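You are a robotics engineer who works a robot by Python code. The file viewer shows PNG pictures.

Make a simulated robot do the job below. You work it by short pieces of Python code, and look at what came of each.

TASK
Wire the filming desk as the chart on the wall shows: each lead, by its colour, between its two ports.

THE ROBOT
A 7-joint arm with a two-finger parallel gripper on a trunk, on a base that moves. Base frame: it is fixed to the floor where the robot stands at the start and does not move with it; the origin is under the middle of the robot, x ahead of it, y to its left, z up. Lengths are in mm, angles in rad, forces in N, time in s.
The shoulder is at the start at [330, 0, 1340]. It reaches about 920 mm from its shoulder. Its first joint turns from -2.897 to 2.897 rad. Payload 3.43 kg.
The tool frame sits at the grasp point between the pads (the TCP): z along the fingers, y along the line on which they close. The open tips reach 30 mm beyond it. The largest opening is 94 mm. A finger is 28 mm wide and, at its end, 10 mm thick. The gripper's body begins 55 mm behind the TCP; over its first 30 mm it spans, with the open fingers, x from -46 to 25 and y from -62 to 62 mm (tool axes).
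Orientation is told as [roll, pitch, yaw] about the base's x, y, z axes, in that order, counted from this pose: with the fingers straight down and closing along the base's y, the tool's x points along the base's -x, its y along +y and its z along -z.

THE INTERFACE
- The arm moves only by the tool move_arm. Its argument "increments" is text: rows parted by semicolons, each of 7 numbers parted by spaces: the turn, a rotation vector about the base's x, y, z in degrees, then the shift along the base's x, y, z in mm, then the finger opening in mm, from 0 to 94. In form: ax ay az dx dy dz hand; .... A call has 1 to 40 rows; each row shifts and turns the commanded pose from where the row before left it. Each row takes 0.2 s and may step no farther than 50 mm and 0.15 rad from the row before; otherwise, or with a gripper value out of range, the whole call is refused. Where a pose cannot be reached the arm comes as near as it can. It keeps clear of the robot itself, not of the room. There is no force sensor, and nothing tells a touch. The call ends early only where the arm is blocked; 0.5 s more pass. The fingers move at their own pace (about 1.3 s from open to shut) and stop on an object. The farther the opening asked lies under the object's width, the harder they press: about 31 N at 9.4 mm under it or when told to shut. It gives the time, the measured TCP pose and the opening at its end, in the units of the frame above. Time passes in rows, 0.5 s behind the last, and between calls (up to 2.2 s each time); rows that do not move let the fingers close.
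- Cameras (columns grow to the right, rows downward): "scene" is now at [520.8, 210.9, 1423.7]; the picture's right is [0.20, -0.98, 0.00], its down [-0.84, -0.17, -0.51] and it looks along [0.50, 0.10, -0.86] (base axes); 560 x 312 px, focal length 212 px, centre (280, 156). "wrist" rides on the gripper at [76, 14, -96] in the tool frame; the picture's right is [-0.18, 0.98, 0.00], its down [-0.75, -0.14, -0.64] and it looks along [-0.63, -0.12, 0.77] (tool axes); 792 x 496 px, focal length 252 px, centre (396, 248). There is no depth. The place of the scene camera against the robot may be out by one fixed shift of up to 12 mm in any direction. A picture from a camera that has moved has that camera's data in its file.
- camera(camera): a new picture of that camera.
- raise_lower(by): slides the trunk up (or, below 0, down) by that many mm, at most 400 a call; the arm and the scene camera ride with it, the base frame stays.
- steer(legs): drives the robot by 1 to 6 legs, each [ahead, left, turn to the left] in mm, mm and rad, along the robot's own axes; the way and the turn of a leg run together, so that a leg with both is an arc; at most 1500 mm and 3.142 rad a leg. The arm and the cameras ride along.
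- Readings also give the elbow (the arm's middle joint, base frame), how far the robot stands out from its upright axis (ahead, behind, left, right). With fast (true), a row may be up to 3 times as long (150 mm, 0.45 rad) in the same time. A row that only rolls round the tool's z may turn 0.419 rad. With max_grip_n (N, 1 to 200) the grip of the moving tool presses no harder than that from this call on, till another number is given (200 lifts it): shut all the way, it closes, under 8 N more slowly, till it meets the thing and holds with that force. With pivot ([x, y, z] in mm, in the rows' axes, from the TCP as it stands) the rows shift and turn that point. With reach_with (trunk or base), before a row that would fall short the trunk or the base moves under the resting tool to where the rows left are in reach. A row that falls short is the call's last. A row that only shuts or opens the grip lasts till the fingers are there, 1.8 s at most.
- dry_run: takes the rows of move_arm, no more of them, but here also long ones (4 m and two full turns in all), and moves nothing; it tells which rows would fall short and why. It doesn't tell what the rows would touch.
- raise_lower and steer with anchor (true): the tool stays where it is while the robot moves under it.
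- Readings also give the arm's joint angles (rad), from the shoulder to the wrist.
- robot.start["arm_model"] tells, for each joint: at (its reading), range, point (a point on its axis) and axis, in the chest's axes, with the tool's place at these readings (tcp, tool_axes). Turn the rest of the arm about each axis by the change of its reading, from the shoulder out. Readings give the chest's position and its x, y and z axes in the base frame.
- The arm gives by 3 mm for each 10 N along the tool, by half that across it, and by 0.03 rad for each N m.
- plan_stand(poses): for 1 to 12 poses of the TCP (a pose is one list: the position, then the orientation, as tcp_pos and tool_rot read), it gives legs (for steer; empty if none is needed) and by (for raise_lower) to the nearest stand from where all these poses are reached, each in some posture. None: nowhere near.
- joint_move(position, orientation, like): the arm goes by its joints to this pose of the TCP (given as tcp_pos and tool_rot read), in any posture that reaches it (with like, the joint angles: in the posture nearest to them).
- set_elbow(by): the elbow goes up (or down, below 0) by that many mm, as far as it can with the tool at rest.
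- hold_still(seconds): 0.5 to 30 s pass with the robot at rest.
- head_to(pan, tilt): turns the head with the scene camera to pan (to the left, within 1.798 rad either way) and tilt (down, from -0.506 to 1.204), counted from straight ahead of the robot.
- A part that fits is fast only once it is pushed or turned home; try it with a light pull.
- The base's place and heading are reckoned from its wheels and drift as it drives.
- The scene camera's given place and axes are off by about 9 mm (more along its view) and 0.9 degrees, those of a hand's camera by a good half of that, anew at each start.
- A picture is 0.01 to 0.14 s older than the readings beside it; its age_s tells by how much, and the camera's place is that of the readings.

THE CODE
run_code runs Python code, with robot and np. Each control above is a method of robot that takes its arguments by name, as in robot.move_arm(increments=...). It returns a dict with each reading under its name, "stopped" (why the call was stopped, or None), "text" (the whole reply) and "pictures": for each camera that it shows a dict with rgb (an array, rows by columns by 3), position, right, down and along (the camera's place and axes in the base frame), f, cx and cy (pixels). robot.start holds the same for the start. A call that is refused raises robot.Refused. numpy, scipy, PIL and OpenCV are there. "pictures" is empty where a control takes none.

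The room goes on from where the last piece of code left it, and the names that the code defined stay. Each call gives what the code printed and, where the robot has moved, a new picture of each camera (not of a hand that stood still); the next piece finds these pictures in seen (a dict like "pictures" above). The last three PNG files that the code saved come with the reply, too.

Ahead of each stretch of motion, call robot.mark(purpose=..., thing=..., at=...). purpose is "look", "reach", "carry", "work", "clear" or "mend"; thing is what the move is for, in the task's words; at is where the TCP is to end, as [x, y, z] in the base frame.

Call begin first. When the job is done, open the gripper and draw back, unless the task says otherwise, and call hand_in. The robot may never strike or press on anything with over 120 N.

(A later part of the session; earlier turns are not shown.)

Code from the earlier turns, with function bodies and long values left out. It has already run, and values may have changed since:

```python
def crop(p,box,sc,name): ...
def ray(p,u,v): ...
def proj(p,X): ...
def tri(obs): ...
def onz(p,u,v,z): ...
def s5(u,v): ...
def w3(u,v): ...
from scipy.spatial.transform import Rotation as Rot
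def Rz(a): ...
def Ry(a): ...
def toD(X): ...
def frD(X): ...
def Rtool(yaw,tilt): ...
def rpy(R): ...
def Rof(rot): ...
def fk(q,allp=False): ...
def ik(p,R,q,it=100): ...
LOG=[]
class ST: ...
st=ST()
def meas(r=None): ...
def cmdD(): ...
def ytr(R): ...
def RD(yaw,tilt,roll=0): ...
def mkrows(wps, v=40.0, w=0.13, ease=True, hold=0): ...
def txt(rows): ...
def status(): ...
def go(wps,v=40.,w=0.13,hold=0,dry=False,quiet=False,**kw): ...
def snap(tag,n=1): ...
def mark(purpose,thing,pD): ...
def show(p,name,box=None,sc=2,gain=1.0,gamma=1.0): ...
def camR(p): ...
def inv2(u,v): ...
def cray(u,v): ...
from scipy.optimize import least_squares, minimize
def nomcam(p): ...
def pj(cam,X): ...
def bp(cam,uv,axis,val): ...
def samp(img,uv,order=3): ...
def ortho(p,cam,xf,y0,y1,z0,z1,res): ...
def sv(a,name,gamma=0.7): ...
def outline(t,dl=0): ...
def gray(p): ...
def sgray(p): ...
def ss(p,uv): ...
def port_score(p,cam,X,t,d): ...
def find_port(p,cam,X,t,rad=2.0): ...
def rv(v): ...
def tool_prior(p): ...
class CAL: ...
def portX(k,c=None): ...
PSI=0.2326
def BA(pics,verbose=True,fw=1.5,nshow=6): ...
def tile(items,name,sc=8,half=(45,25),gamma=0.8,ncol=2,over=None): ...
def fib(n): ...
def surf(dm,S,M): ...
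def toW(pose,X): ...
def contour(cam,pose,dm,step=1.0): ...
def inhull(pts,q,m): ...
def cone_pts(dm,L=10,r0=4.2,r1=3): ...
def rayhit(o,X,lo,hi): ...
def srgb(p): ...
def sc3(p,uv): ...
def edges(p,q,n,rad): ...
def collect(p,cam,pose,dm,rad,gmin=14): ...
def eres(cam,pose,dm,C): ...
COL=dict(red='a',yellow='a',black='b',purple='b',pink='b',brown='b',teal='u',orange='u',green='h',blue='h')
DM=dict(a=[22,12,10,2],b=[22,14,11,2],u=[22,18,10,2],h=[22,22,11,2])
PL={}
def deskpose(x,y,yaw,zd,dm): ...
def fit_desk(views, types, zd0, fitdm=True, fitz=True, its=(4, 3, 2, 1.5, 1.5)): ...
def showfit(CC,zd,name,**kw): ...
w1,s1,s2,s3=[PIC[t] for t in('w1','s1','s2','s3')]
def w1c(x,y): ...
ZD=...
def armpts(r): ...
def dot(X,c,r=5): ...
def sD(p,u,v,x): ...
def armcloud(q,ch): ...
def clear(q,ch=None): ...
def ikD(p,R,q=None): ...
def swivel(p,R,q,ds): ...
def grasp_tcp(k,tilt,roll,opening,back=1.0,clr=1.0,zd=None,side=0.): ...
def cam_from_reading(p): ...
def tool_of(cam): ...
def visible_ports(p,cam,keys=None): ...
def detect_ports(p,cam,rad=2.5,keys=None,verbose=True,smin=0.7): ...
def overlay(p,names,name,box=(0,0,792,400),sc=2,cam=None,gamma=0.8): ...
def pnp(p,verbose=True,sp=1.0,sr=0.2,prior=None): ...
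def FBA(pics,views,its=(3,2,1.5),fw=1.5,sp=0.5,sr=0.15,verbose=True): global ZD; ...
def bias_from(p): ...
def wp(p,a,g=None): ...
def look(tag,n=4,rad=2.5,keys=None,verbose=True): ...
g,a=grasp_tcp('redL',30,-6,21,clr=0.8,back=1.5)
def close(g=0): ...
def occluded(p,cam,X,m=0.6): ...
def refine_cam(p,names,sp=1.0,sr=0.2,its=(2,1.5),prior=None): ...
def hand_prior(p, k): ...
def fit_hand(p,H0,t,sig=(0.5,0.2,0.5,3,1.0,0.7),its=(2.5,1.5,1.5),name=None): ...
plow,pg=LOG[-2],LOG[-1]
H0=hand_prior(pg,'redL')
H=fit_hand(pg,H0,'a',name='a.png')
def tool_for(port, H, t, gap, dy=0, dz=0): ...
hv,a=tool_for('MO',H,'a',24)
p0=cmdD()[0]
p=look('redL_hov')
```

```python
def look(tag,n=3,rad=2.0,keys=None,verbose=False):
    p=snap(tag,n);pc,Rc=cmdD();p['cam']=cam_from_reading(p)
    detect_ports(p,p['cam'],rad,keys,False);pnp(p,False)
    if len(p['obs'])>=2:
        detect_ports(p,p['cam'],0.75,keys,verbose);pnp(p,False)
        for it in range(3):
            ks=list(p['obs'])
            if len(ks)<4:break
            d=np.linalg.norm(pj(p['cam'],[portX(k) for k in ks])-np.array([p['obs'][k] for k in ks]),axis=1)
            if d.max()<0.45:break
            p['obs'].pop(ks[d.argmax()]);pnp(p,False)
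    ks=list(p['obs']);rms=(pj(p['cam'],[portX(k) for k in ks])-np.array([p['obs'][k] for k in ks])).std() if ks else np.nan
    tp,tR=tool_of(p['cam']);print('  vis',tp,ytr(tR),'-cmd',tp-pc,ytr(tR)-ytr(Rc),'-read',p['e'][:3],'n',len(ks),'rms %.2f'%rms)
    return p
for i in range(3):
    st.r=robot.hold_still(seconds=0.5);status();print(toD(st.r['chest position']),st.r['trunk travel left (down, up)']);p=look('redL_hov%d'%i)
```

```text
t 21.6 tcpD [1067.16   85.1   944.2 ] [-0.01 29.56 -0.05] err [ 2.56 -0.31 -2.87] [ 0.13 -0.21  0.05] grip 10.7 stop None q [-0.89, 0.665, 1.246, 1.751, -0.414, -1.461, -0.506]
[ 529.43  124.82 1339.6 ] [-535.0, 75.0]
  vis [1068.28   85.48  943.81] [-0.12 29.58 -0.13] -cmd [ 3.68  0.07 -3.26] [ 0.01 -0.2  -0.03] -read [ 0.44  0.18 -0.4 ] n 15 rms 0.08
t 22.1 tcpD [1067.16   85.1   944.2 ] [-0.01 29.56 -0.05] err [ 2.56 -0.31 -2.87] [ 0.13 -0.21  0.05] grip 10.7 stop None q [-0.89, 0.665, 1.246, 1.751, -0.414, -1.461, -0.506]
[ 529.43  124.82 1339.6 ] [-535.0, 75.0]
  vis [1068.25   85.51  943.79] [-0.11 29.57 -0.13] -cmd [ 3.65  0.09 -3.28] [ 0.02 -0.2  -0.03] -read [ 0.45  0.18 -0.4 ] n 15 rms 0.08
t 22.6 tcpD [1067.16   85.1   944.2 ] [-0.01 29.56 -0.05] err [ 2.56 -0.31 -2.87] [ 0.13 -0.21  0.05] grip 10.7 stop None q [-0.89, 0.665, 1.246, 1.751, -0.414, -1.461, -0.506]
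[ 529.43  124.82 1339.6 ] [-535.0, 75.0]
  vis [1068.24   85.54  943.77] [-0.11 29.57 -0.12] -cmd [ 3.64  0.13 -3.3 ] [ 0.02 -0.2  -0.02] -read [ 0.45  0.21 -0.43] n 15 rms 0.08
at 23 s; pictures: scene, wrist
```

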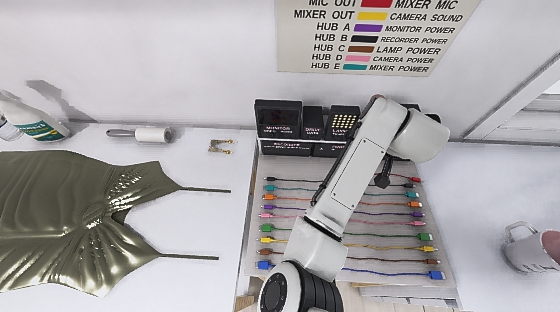

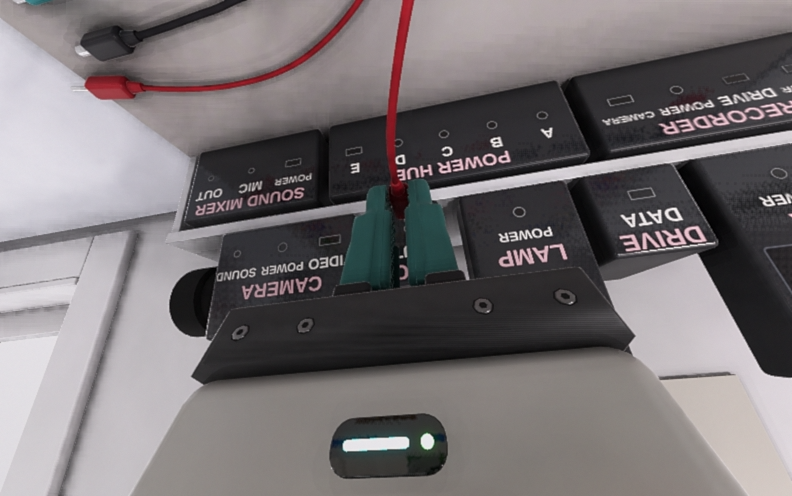

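```python
TIP=dict(a=14.,b=9.5,u=9.,h=9.)
def plug_err(p,port,H,t):
    tp,tR=tool_of(p['cam']);c=tp+tR@H[0];A=tR@H[1];X=portX(port);N=Rz(-CAL.sl)
    tip=N.T@(c+A[:,0]*(13+TIP[t])-X);fr=N.T@(c+A[:,0]*13-X);A=N.T@A
    print('  %s: tip'%port,tip,'gap %.2f'%-fr[0],'yaw %.2f pitch %.2f roll %.2f'%tuple(np.degrees([A[1,0],A[2,0],A[2,1]])))
    return tip,-fr[0]
plug_err(p,'MO',H,'a')
bias_from(p)
t_,a=tool_for('MO',H,'a',16.5)
mark('work','red lead into MIC OUT',tool_for('MO',H,'a',0)[0])
go([wp(t_,a,0)],v=2.5,hold=1)
p=look('redL_near');plug_err(p,'MO',H,'a')
```

```text
MO: tip [-6.46  0.23 -2.46] gap 20.46 yaw 0.22 pitch -0.20 roll -0.41
t 23.6 tcpD [1068.     85.21  948.3 ] [-0.29 29.97 -0.05] err [-0.45 -0.1  -1.07] [ 0.07 -0.01 -0.07] grip 10.7 stop None q [-0.888, 0.668, 1.243, 1.756, -0.417, -1.463, -0.501]
  vis [1069.23   85.84  947.65] [-0.48 29.88 -0.09] -cmd [ 0.77  0.53 -1.72] [-0.12 -0.09 -0.11] -read [ 0.85  0.64 -0.31] n 14 rms 0.07
  MO: tip [-5.32  0.25  1.66] gap 19.32 yaw -0.15 pitch 0.10 roll -0.38
at 24 s; pictures: scene, wrist
```

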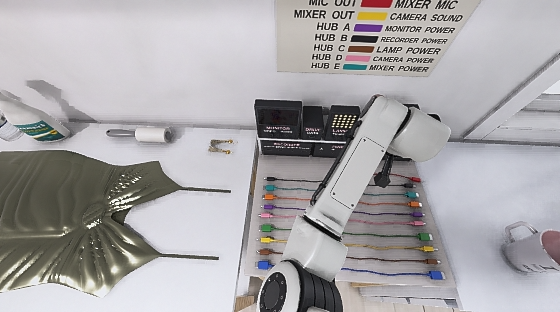

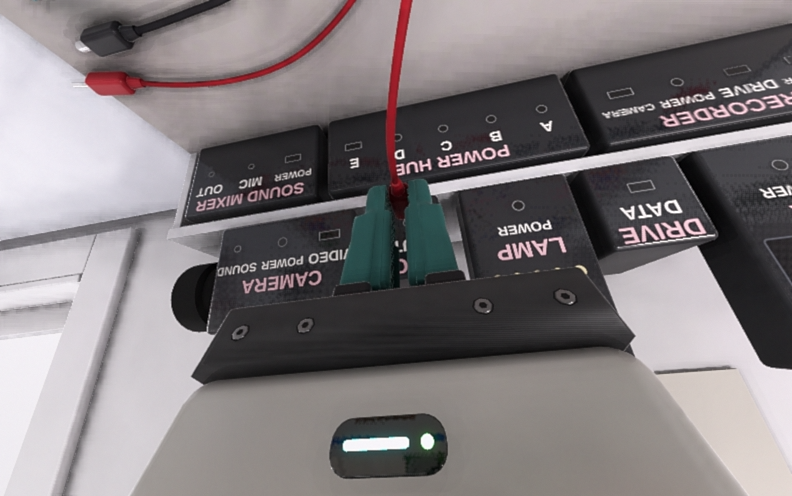

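```python
def settle(n=3):
    st.r=robot.move_arm(increments=txt([np.r_[np.zeros(6),st.g]]*n));status()
for i in range(2):
    settle(3);p=look('redL_near%d'%i);plug_err(p,'MO',H,'a')
```

```text
t 24.2 tcpD [1068.03   85.31  948.3 ] [-0.29 29.97 -0.05] err [-0.43  0.   -1.07] [ 0.07 -0.01 -0.07] grip 10.7 stop None q [-0.888, 0.668, 1.243, 1.756, -0.417, -1.463, -0.503]
  vis [1069.27   85.79  947.67] [-0.42 29.84 -0.09] -cmd [ 0.81  0.48 -1.7 ] [-0.06 -0.13 -0.11] -read [ 0.88  0.51 -0.27] n 14 rms 0.08
  MO: tip [-5.3   0.25  1.65] gap 19.30 yaw -0.09 pitch 0.07 roll -0.38
t 24.9 tcpD [1068.03   85.31  948.3 ] [-0.29 29.97 -0.05] err [-0.43  0.   -1.07] [ 0.07 -0.01 -0.07] grip 10.7 stop None q [-0.888, 0.668, 1.243, 1.756, -0.417, -1.463, -0.503]
  vis [1069.22   85.77  947.65] [-0.42 29.86 -0.09] -cmd [ 0.77  0.47 -1.72] [-0.06 -0.12 -0.11] -read [ 0.84  0.5  -0.29] n 14 rms 0.06
  MO: tip [-5.33  0.24  1.64] gap 19.33 yaw -0.08 pitch 0.08 roll -0.38
at 25 s; pictures: scene, wrist
```

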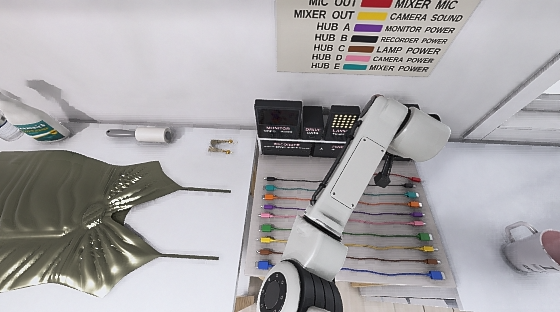

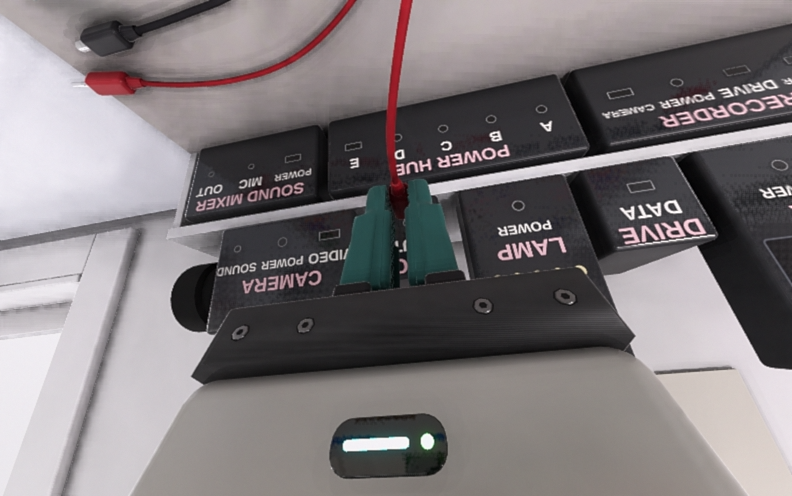

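```python
bias_from(p)
t_,a=tool_for('MO',H,'a',16.0)
go([wp(t_,a,0)],v=2.0,hold=2)
p=look('redL_near2');plug_err(p,'MO',H,'a')
```

```text
t 26.0 tcpD [1073.54   86.88  946.5 ] [-0.29 29.97 -0.05] err [ 1.71  1.91 -1.29] [-0.02  0.08 -0.16] grip 10.7 stop None q [-0.881, 0.672, 1.236, 1.74, -0.421, -1.454, -0.497]
  vis [1073.04   87.03  946.31] [-0.41 29.85 -0.08] -cmd [ 1.21  2.06 -1.49] [-0.14 -0.04 -0.19] -read [0.23 0.55 0.25] n 14 rms 0.07
  MO: tip [-1.52  1.49  0.29] gap 15.52 yaw -0.08 pitch 0.07 roll -0.37
at 26 s; pictures: scene, wrist
```

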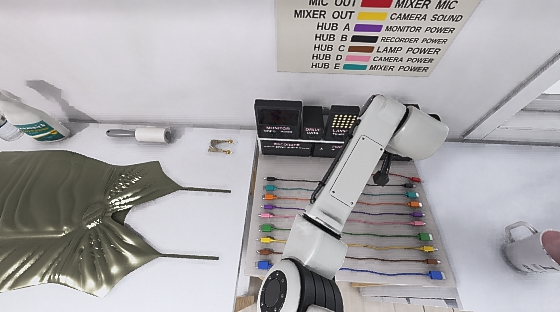

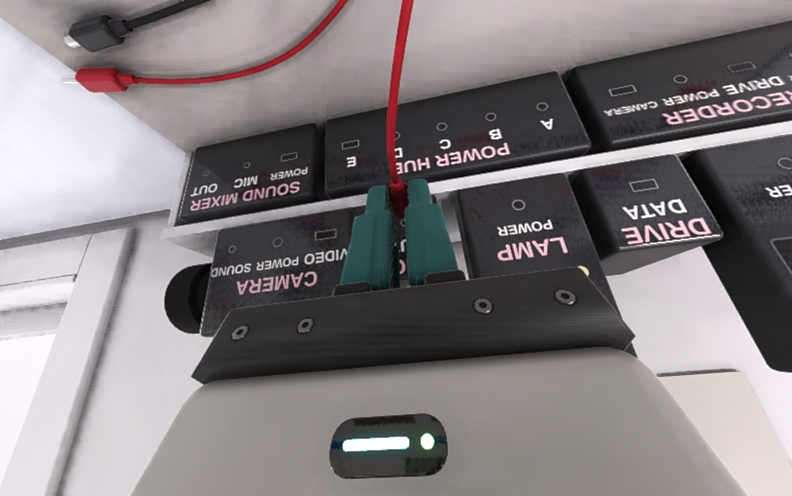

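```python
def jac(q):
    C=Rz(-PSI)@np.array(st.r['chest axes']).T;T,pts,axs=fk(np.array(q),True)
    return np.vstack([C@np.cross(axs,T[:3,3]-pts).T,C@axs.T*57.3])
print(jac(LOG[-1]['q'])*0.002)
prev=None
for p in LOG:
    tp,tR=tool_of(p['cam']);pc,Rc=toD(p['cmd'][0]),Rz(-PSI)@p['cmd'][1]
    e=np.r_[tp-pc,Rot.from_matrix(tR@Rc.T).as_rotvec()*57.3]
    T=fk(np.array(p['q']));fkp=np.array([529.3,124.9,1339.7])+Rz(-PSI)@np.array(st.r['chest axes']).T@T[:3,3]
    if prev is not None:
        J=jac(p['q']);dq=np.array(p['q'])-prev['q'];dc=np.r_[pc-toD(prev['cmd'][0]),Rot.from_matrix(Rc@(Rz(-PSI)@prev['cmd'][1]).T).as_rotvec()*57.3]
        print(p['tag'],'err',e,'vis-fk',tp-fkp);print('     dq',dq*1000,'ideal',np.linalg.pinv(J)@dc*1000)
    prev=p
print(st.r['text'])
```

```text
[[-0.08  0.5  -0.44 -0.06  0.22  0.31  0.  ]
 [-1.09  0.61 -0.54 -0.47  0.36 -0.2   0.  ]
 [ 0.    0.63 -0.55  0.65 -0.02  0.18  0.  ]
 [-0.    0.09  0.05 -0.03  0.09 -0.05  0.06]
 [-0.   -0.07  0.05 -0.09 -0.05 -0.1  -0.  ]
 [-0.11  0.   -0.09 -0.07  0.04 -0.03 -0.1 ]]
s1 err [-0.61 -0.81 -1.12  0.28  0.15 -0.29] vis-fk [ 0.52 -1.17  0.57]
     dq [ -40.   -6.   98. -157.  497.  401.   91.] ideal [   5.    -60.45   84.25 -246.58  538.31  472.88  -36.6 ]
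s2 err [ 0.45 -1.8  -1.62  0.22  0.18 -0.38] vis-fk [ 0.53 -0.95  0.43]
     dq [-325.   60.   98.   31. -101.  183.  207.] ideal [-282.65   77.91   79.4   -44.84 -142.14  213.4   247.27]
s3 err [ 0.7   0.93 -3.46 -0.18  0.16  0.02] vis-fk [ 0.59 -0.6  -0.19]
     dq [-244.   43.   24. -115.  -86.  126.   98.] ideal [-173.74   38.94   -8.02 -197.2  -114.18  129.85  133.94]
redL_pre err [-0.29  0.11 -1.    0.18  0.14 -0.26] vis-fk [ 0.71 -1.37 -0.44]
     dq [ 353. -563. -893. -265.  850. -609. -726.] ideal [  532.85   210.64  -527.56  -744.7    139.3   -227.93 -1181.94]
redL_low err [-0.23  1.33 -1.35  0.08  0.05 -0.06] vis-fk [ 0.84 -1.21 -0.01]
     dq [ 22.  -4. -23. -87.   7.  75. -21.] ideal [ 22.07   1.68 -14.23 -88.76   3.41  74.18 -23.52]
redL_grip err [ 0.34 -0.62 -0.86  0.1   0.02 -0.31] vis-fk [ 0.48 -1.15 -0.66]
     dq [ 2. -3.  3. 10.  2. -4.  4.] ideal [-0.9  -2.62  3.32  5.9   1.42 -1.6   1.79]
redL_hov err [ 3.61 -0.3  -3.2   0.03  0.19 -0.03] vis-fk [ 0.67 -0.3  -0.33]
     dq [ -52.   80.  393.  477. -503.   98. 1047.] ideal [ 404.3   402.52   41.78  -81.37 -845.02  172.19  994.57]
redL_hov0 err [ 3.68  0.07 -3.26 -0.03  0.2   0.01] vis-fk [ 0.66 -1.   -0.39]
     dq [-2.  0.  0.  0.  0.  0.  0.] ideal [0. 0. 0. 0. 0. 0. 0.]
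redL_hov1 err [ 3.65  0.09 -3.28 -0.03  0.2   0.02] vis-fk [ 0.62 -0.98 -0.41]
     dq [0. 0. 0. 0. 0. 0. 0.] ideal [0. 0. 0. 0. 0. 0. 0.]
redL_hov2 err [ 3.64  0.13 -3.3  -0.02  0.2   0.02] vis-fk [ 0.62 -0.95 -0.43]
     dq [0. 0. 0. 0. 0. 0. 0.] ideal [0. 0. 0. 0. 0. 0. 0.]
redL_near err [ 0.77  0.53 -1.72 -0.11  0.1  -0.12] vis-fk [1.08 0.23 0.22]
     dq [ 2.  3. -3.  5. -3. -2.  5.] ideal [10.93  8.7  -7.86 -8.97 -4.03  3.58  2.5 ]
redL_near0 err [ 0.81  0.48 -1.7  -0.11  0.13 -0.06] vis-fk [1.12 0.18 0.24]
     dq [ 0.  0.  0.  0.  0.  0. -2.] ideal [0. 0. 0. 0. 0. 0. 0.]
redL_near1 err [ 0.77  0.47 -1.72 -0.11  0.12 -0.06] vis-fk [1.08 0.16 0.22]
     dq [0. 0. 0. 0. 0. 0. 0.] ideal [0. 0. 0. 0. 0. 0. 0.]
redL_near2 err [ 1.21  2.06 -1.49 -0.19  0.04 -0.14] vis-fk [ 1.16 -0.05  0.05]
     dq [  7.   4.  -7. -16.  -4.   9.   6.] ideal [ 11.84   4.4   -5.94 -15.79   0.02   5.94  -0.9 ]
time_s: 26.0
tcp_pos: [1024.6, 332.0, 946.5]
tool_rot: [-0.001, -0.523, 0.228]
gripper_width: 10.7
joint angles: [-0.881, 0.672, 1.236, 1.74, -0.421, -1.454, -0.497]
elbow: [625.1, 443.6, 1058.6]
joints allow a turn about the tool's z of: [4.712, -2.967]
trunk travel left (down, up): [-535.0, 75.0]
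robot x, y, heading: [164.5, 171.6, 0.229]
stands out: [901.0, 450.0, 319.0, 312.0]
chest position: [486.4, 243.5, 1339.6]
chest axes: [[0.9737, 0.228, -0.0002], [-0.228, 0.9737, -0.0001], [0.0002, 0.0001, 1.0]]
head pan, tilt: [0.049, 1.0]
at 26 s; pictures: none, as the robot has not moved
```

```python
p=LOG[-1];bias_from(p)
t_,a=tool_for('MO',H,'a',15.0)
go([wp(t_,a,0)],v=2.0,hold=2)
p=look('redL_near3');plug_err(p,'MO',H,'a')
```

```text
t 26.7 tcpD [1072.38   84.59  947.5 ] [-0.29 29.97 -0.05] err [-0.02  1.21 -0.06] [-0.1   0.15 -0.24] grip 10.7 stop None q [-0.878, 0.672, 1.236, 1.742, -0.417, -1.456, -0.501]
  vis [1072.39   84.82  946.37] [-0.43 29.86 -0.1 ] -cmd [-0.    1.45 -1.19] [-0.24  0.05 -0.29] -read [ 0.1   0.45 -0.54] n 15 rms 0.08
  MO: tip [-2.16 -0.74  0.37] gap 16.16 yaw -0.09 pitch 0.09 roll -0.39
at 27 s; pictures: scene, wrist
```

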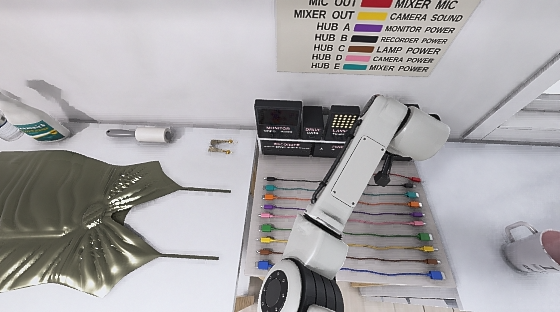

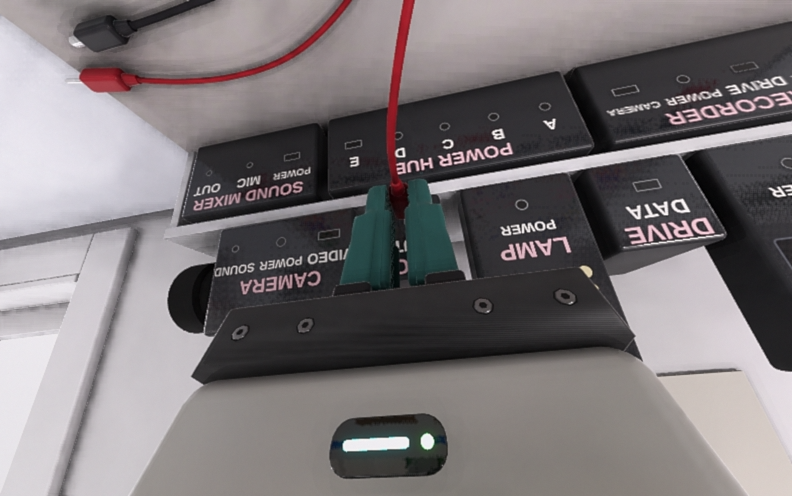

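```python
st.bp=np.array([0.5,1.4,-1.35]);st.ba=np.array([-.15,0,-.2])
t_,a=tool_for('MO',H,'a',10.0)
go([wp(t_,a,0)],v=2.0,hold=1)
p=look('redL_in1');plug_err(p,'MO',H,'a');H2=fit_hand(p,H,'a',name='b.png')
```

```text
t 27.8 tcpD [1076.93   85.15  947.  ] [-0.29 29.39 -0.05] err [-1.17  1.1  -0.42] [-0.11 -0.38 -0.25] grip 10.7 stop None q [-0.855, 0.684, 1.218, 1.716, -0.429, -1.454, -0.497]
  vis [1078.16   85.4   946.7 ] [-0.44 29.34 -0.07] -cmd [ 0.06  1.35 -0.73] [-0.26 -0.43 -0.27] -read [0.49 0.28 0.1 ] n 14 rms 0.07
  MO: tip [ 3.34 -0.16  0.29] gap 10.66 yaw -0.11 pitch -0.43 roll -0.35
in hand: d [ 0.11  0.09  0.06  0.13 -0.04 -0.22] sd [0.44 0.15 0.3  2.57 0.95 0.68] n 23 rms 0.21
at 28 s; pictures: scene, wrist, b.png
```

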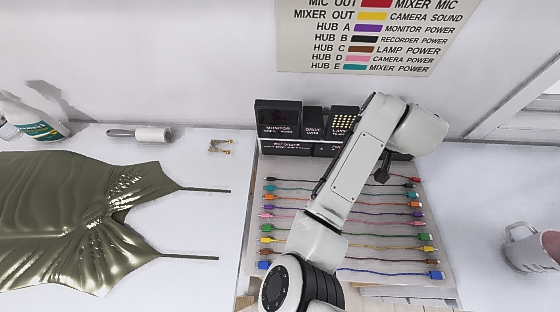

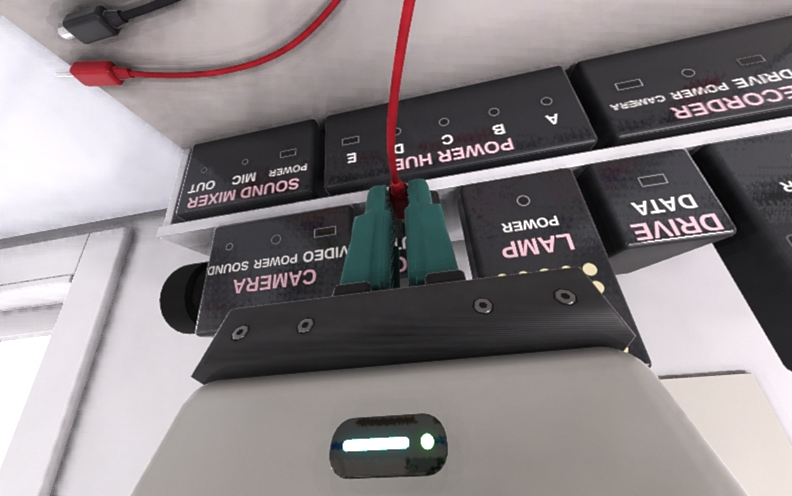

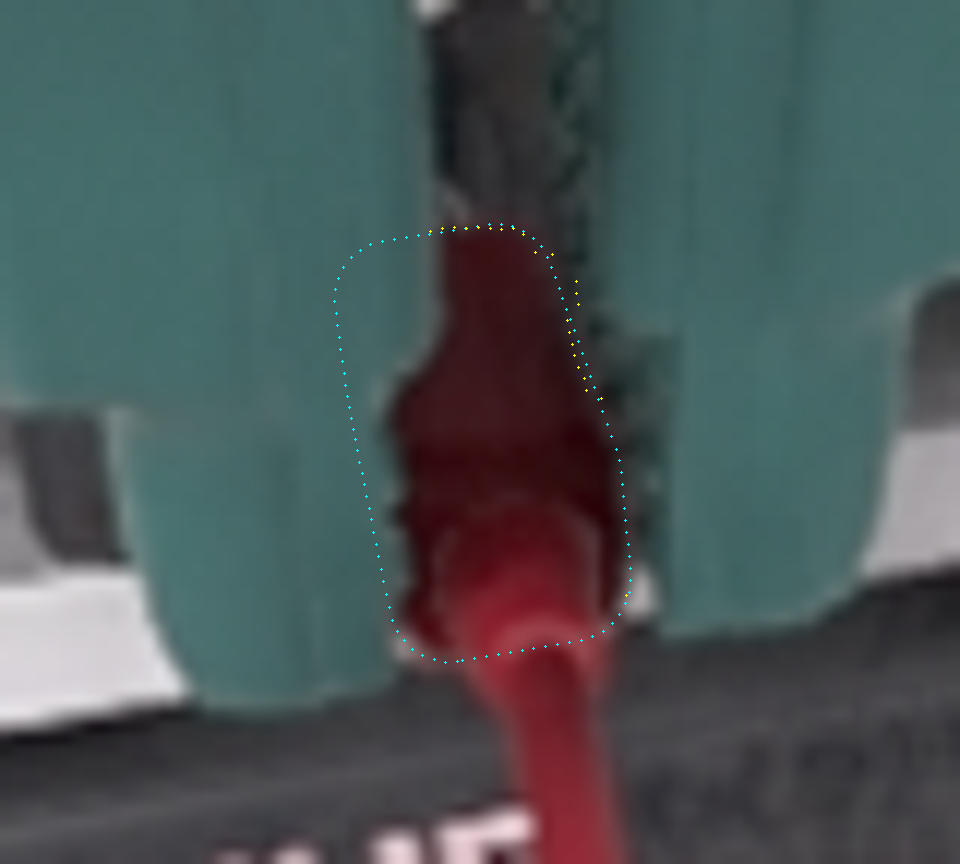

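```python
t_,a=tool_for('MO',H,'a',3.5)
go([wp(t_,a,0)],v=2.5,hold=1)
p=look('redL_in2');plug_err(p,'MO',H,'a');H2=fit_hand(p,H,'a',name='b.png')
```

```text
t 29.1 tcpD [1081.82   84.1   946.5 ] [-0.12 29.34  0.15] err [-2.78  0.03 -0.92] [ 0.06 -0.44 -0.05] grip 10.7 stop None q [-0.836, 0.693, 1.206, 1.696, -0.426, -1.454, -0.504]
  vis [1083.03   84.98  946.67] [-0.08 29.26  0.19] -cmd [-1.57  0.91 -0.75] [ 0.11 -0.51 -0.01] -read [1.12 0.89 0.73] n 14 rms 0.08
  MO: tip [ 8.17 -0.19  0.21] gap 5.83 yaw 0.26 pitch -0.51 roll -0.10
in hand: d [ 0.18 -0.12  0.67  0.59 -0.3  -0.15] sd [0.48 0.17 0.36 2.75 0.98 0.68] n 15 rms 0.21
at 29 s; pictures: scene, wrist, b.png
```

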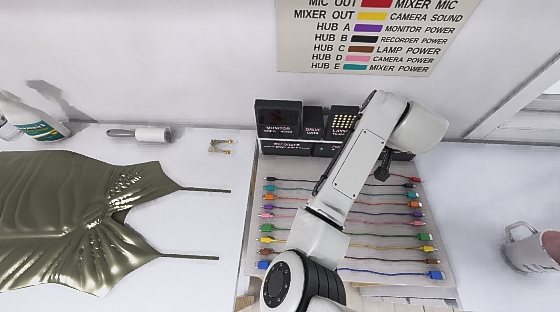

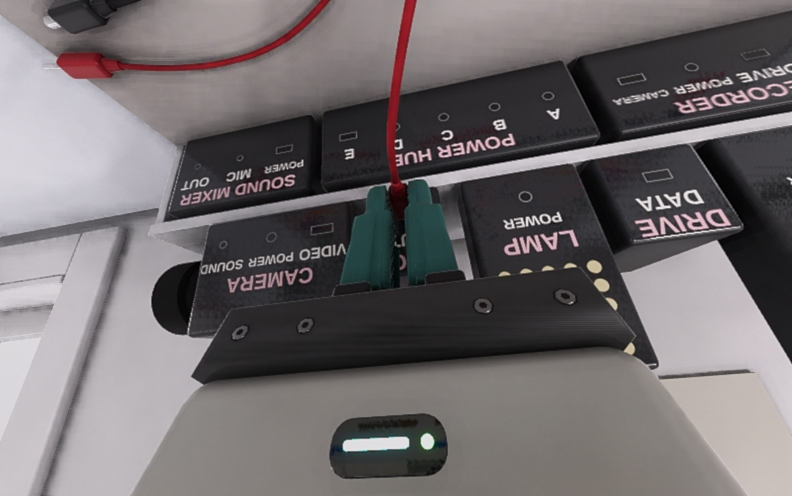

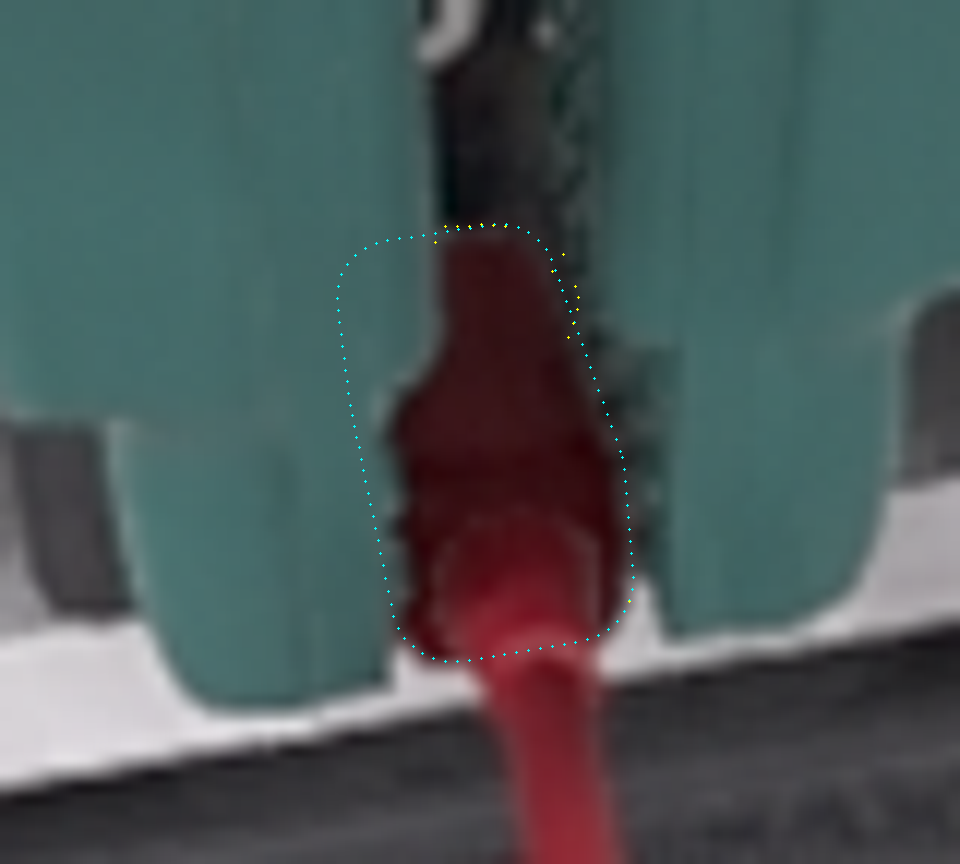

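```python
t_,a=tool_for('MO',H,'a',-4.0)
go([wp(t_,a,0)],v=2.5,hold=1)
p=look('redL_in3');plug_err(p,'MO',H,'a')
HC_=(398,200)
tile([(PIC_ ,HC_) for PIC_ in (pg,LOG[-3],LOG[-2],LOG[-1])],'b.png',sc=10,half=(30,34),gamma=0.55)
```

```text
t 30.2 tcpD [1088.1   85.9  947. ] [ 0.08 29.11  0.3 ] err [-4.    1.81 -0.42] [ 0.26 -0.67  0.1 ] grip 10.7 stop None q [-0.817, 0.702, 1.192, 1.67, -0.433, -1.447, -0.501]
  vis [1088.82   84.99  946.75] [-0.07 29.06  0.21] -cmd [-3.28  0.9  -0.67] [ 0.12 -0.71  0.01] -read [ 0.08 -0.09 -0.38] n 14 rms 0.06
  MO: tip [13.85 -0.17  0.13] gap 0.15 yaw 0.27 pitch -0.71 roll -0.07
at 30 s; pictures: scene, wrist, b.png
```

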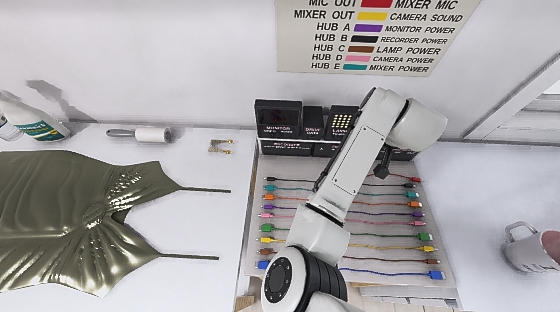

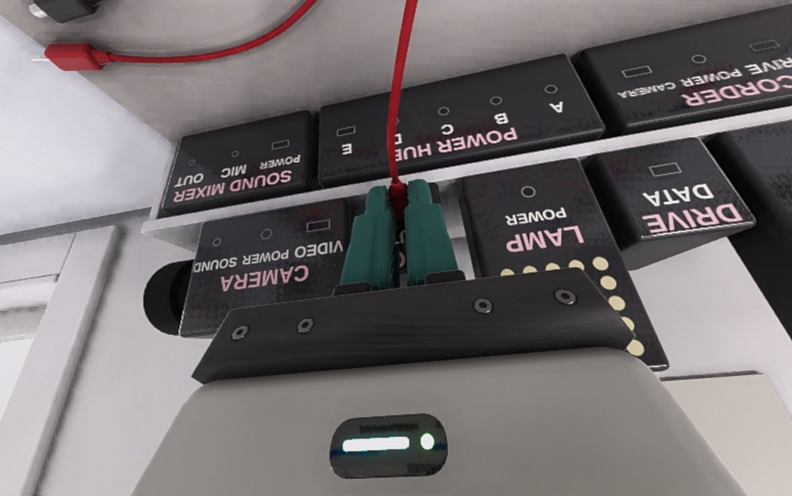

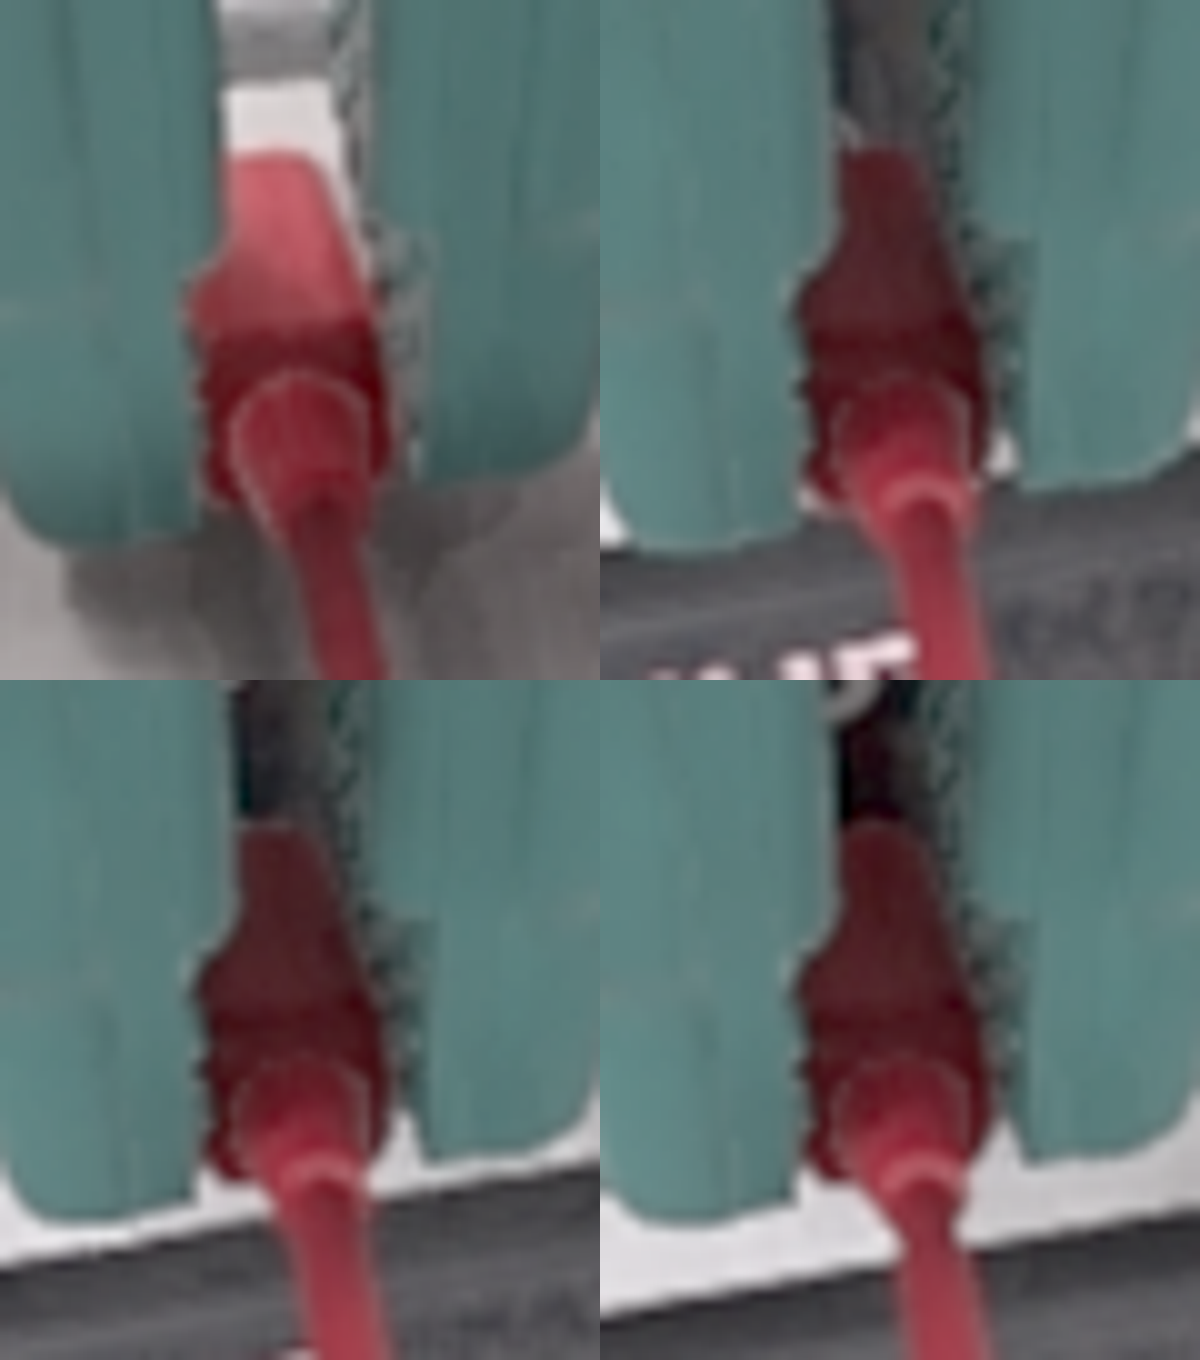

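```python
t_,a=tool_for('MO',H,'a',-7.0)
go([wp(t_,a,0)],v=2.0,hold=1)
p=look('redL_in4');plug_err(p,'MO',H,'a')
tile([(PIC_ ,HC_) for PIC_ in (LOG[-2],LOG[-1])],'b.png',sc=10,half=(30,34),gamma=0.55)
```

```text
t 30.9 tcpD [1088.49   85.8   947.3 ] [ 0.07 28.48  0.3 ] err [-6.61  1.71 -0.12] [ 0.26 -1.3   0.1 ] grip 10.7 stop None q [-0.808, 0.709, 1.187, 1.662, -0.44, -1.456, -0.501]
  vis [1089.19   84.95  947.15] [-0.03 28.46  0.28] -cmd [-5.91  0.86 -0.27] [ 0.15 -1.31  0.08] -read [ 0.21 -0.01  0.06] n 14 rms 0.07
  MO: tip [13.9  -0.14  0.07] gap 0.10 yaw 0.31 pitch -1.31 roll -0.00
at 31 s; pictures: scene, wrist, b.png
```

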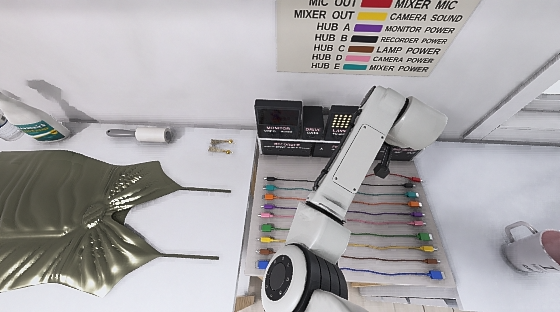

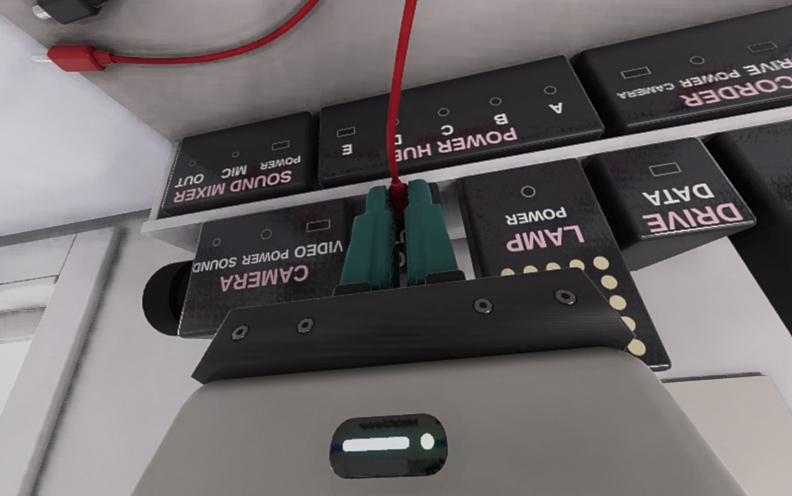

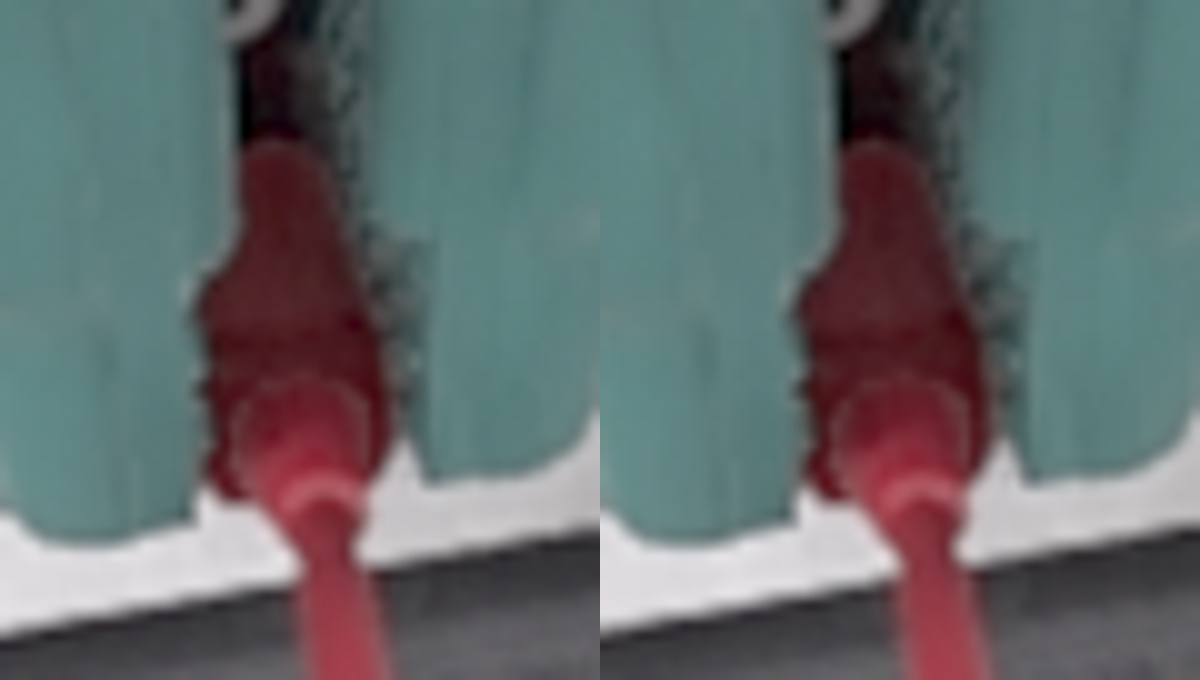

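```python
t_,a=tool_for('MO',H,'a',1.8)
go([wp(t_,a,0)],v=3.5,hold=1)
p=look('redL_pull');plug_err(p,'MO',H,'a')
```

```text
t 32.0 tcpD [1088.87   84.79  946.7 ] [-0.21 30.08  0.2 ] err [ 2.57  0.72 -0.72] [-0.02  0.31 -0.  ] grip 10.7 stop None q [-0.831, 0.689, 1.199, 1.686, -0.419, -1.435, -0.497]
  vis [1088.32   85.14  946.04] [-0.17 30.09  0.13] -cmd [ 2.02  1.07 -1.38] [ 0.01  0.32 -0.07] -read [-0.35  0.19 -0.46] n 14 rms 0.07
  MO: tip [13.88 -0.14  0.22] gap 0.12 yaw 0.16 pitch 0.32 roll -0.16
at 32 s; pictures: scene, wrist
```

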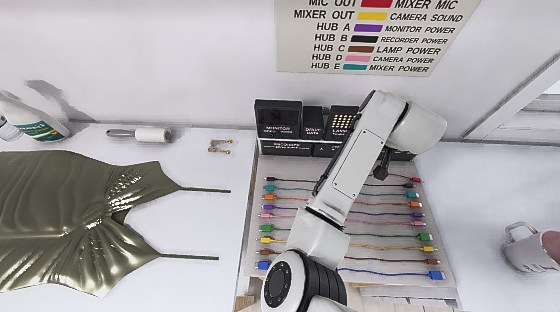

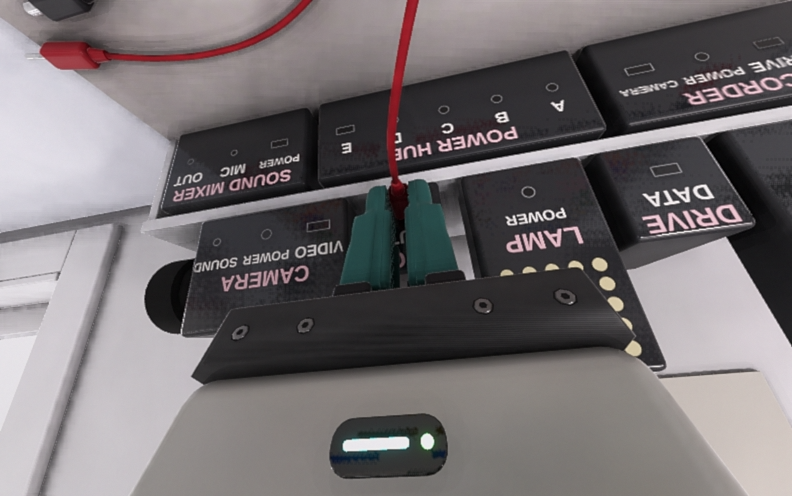

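```python
def scene(name='s.png',box=(235,90,475,300),sc=6,n=4):
    ps=[robot.camera(camera='scene')['pictures']['scene'] for i in range(n)]
    S=dict(ps[0]);S['rgb']=np.mean([p['rgb'] for p in ps],0).astype(np.uint8);crop(S,box,sc,name);return S
def locate(k,p,uv_c,uv_tip=None,yaw=None,its=(4,3,2,1.5),name=None,extra=()):
    d=DM[COL[k[:-1]]];X=bp(p['cam'],uv_c,2,ZD+6)
    if uv_tip is not None:
        T=bp(p['cam'],uv_tip,2,ZD+6)-X;yaw=np.degrees(np.arctan2(T[1],T[0]))
    PL[k]=np.array([X[0],X[1],yaw]);return refit(k,[p,*extra],its,name)
def refit(k,ps,its=(3,2,1.5),name=None,dz=False):
    d=DM[COL[k[:-1]]];x=np.r_[PL[k],0.];x0=x.copy()
    for rad in its:
        CC=[(p,collect(p,p['cam'],deskpose(*x[:3],ZD+x[3],d),d,rad)) for p in ps]
        f=lambda x:np.concatenate([eres(p['cam'],deskpose(*x[:3],ZD+x[3],d),d,C)/0.4 for p,C in CC]+[(x-x0)/[10,10,15,0.5 if dz else 0.01]])
        x=least_squares(f,x,loss='soft_l1').x
    PL[k]=x[:3].copy();po=deskpose(*x[:3],ZD+x[3],d)
    print('  ',k,x,[(len(C[0]),eres(p['cam'],po,d,C).std().round(2).item()) for p,C in CC])
    if name: tile([(p,pj(p['cam'],po[0])) for p,C in CC],name,sc=7,half=(50,36),ncol=min(2,len(CC)),over=[[(contour(p['cam'],po,d,1)[2],(0,255,255)),(C[2],(255,255,0))] for p,C in CC])
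    return x
locate('redR',p,(72,55),(28,56),name='a.png')
locate('blackR',[q for q in LOG if q['tag']=='redL_near3'][0],(98,33),(70,42),name='b.png')
S=scene()
```

```text
redR [1050.4  -108.57 -101.37    0.  ] [(126, 0.17)]
   blackR [1027.83  -79.    -90.04    0.  ] [(116, 0.14)]
at 32 s; pictures: a.png, b.png, s.png
```

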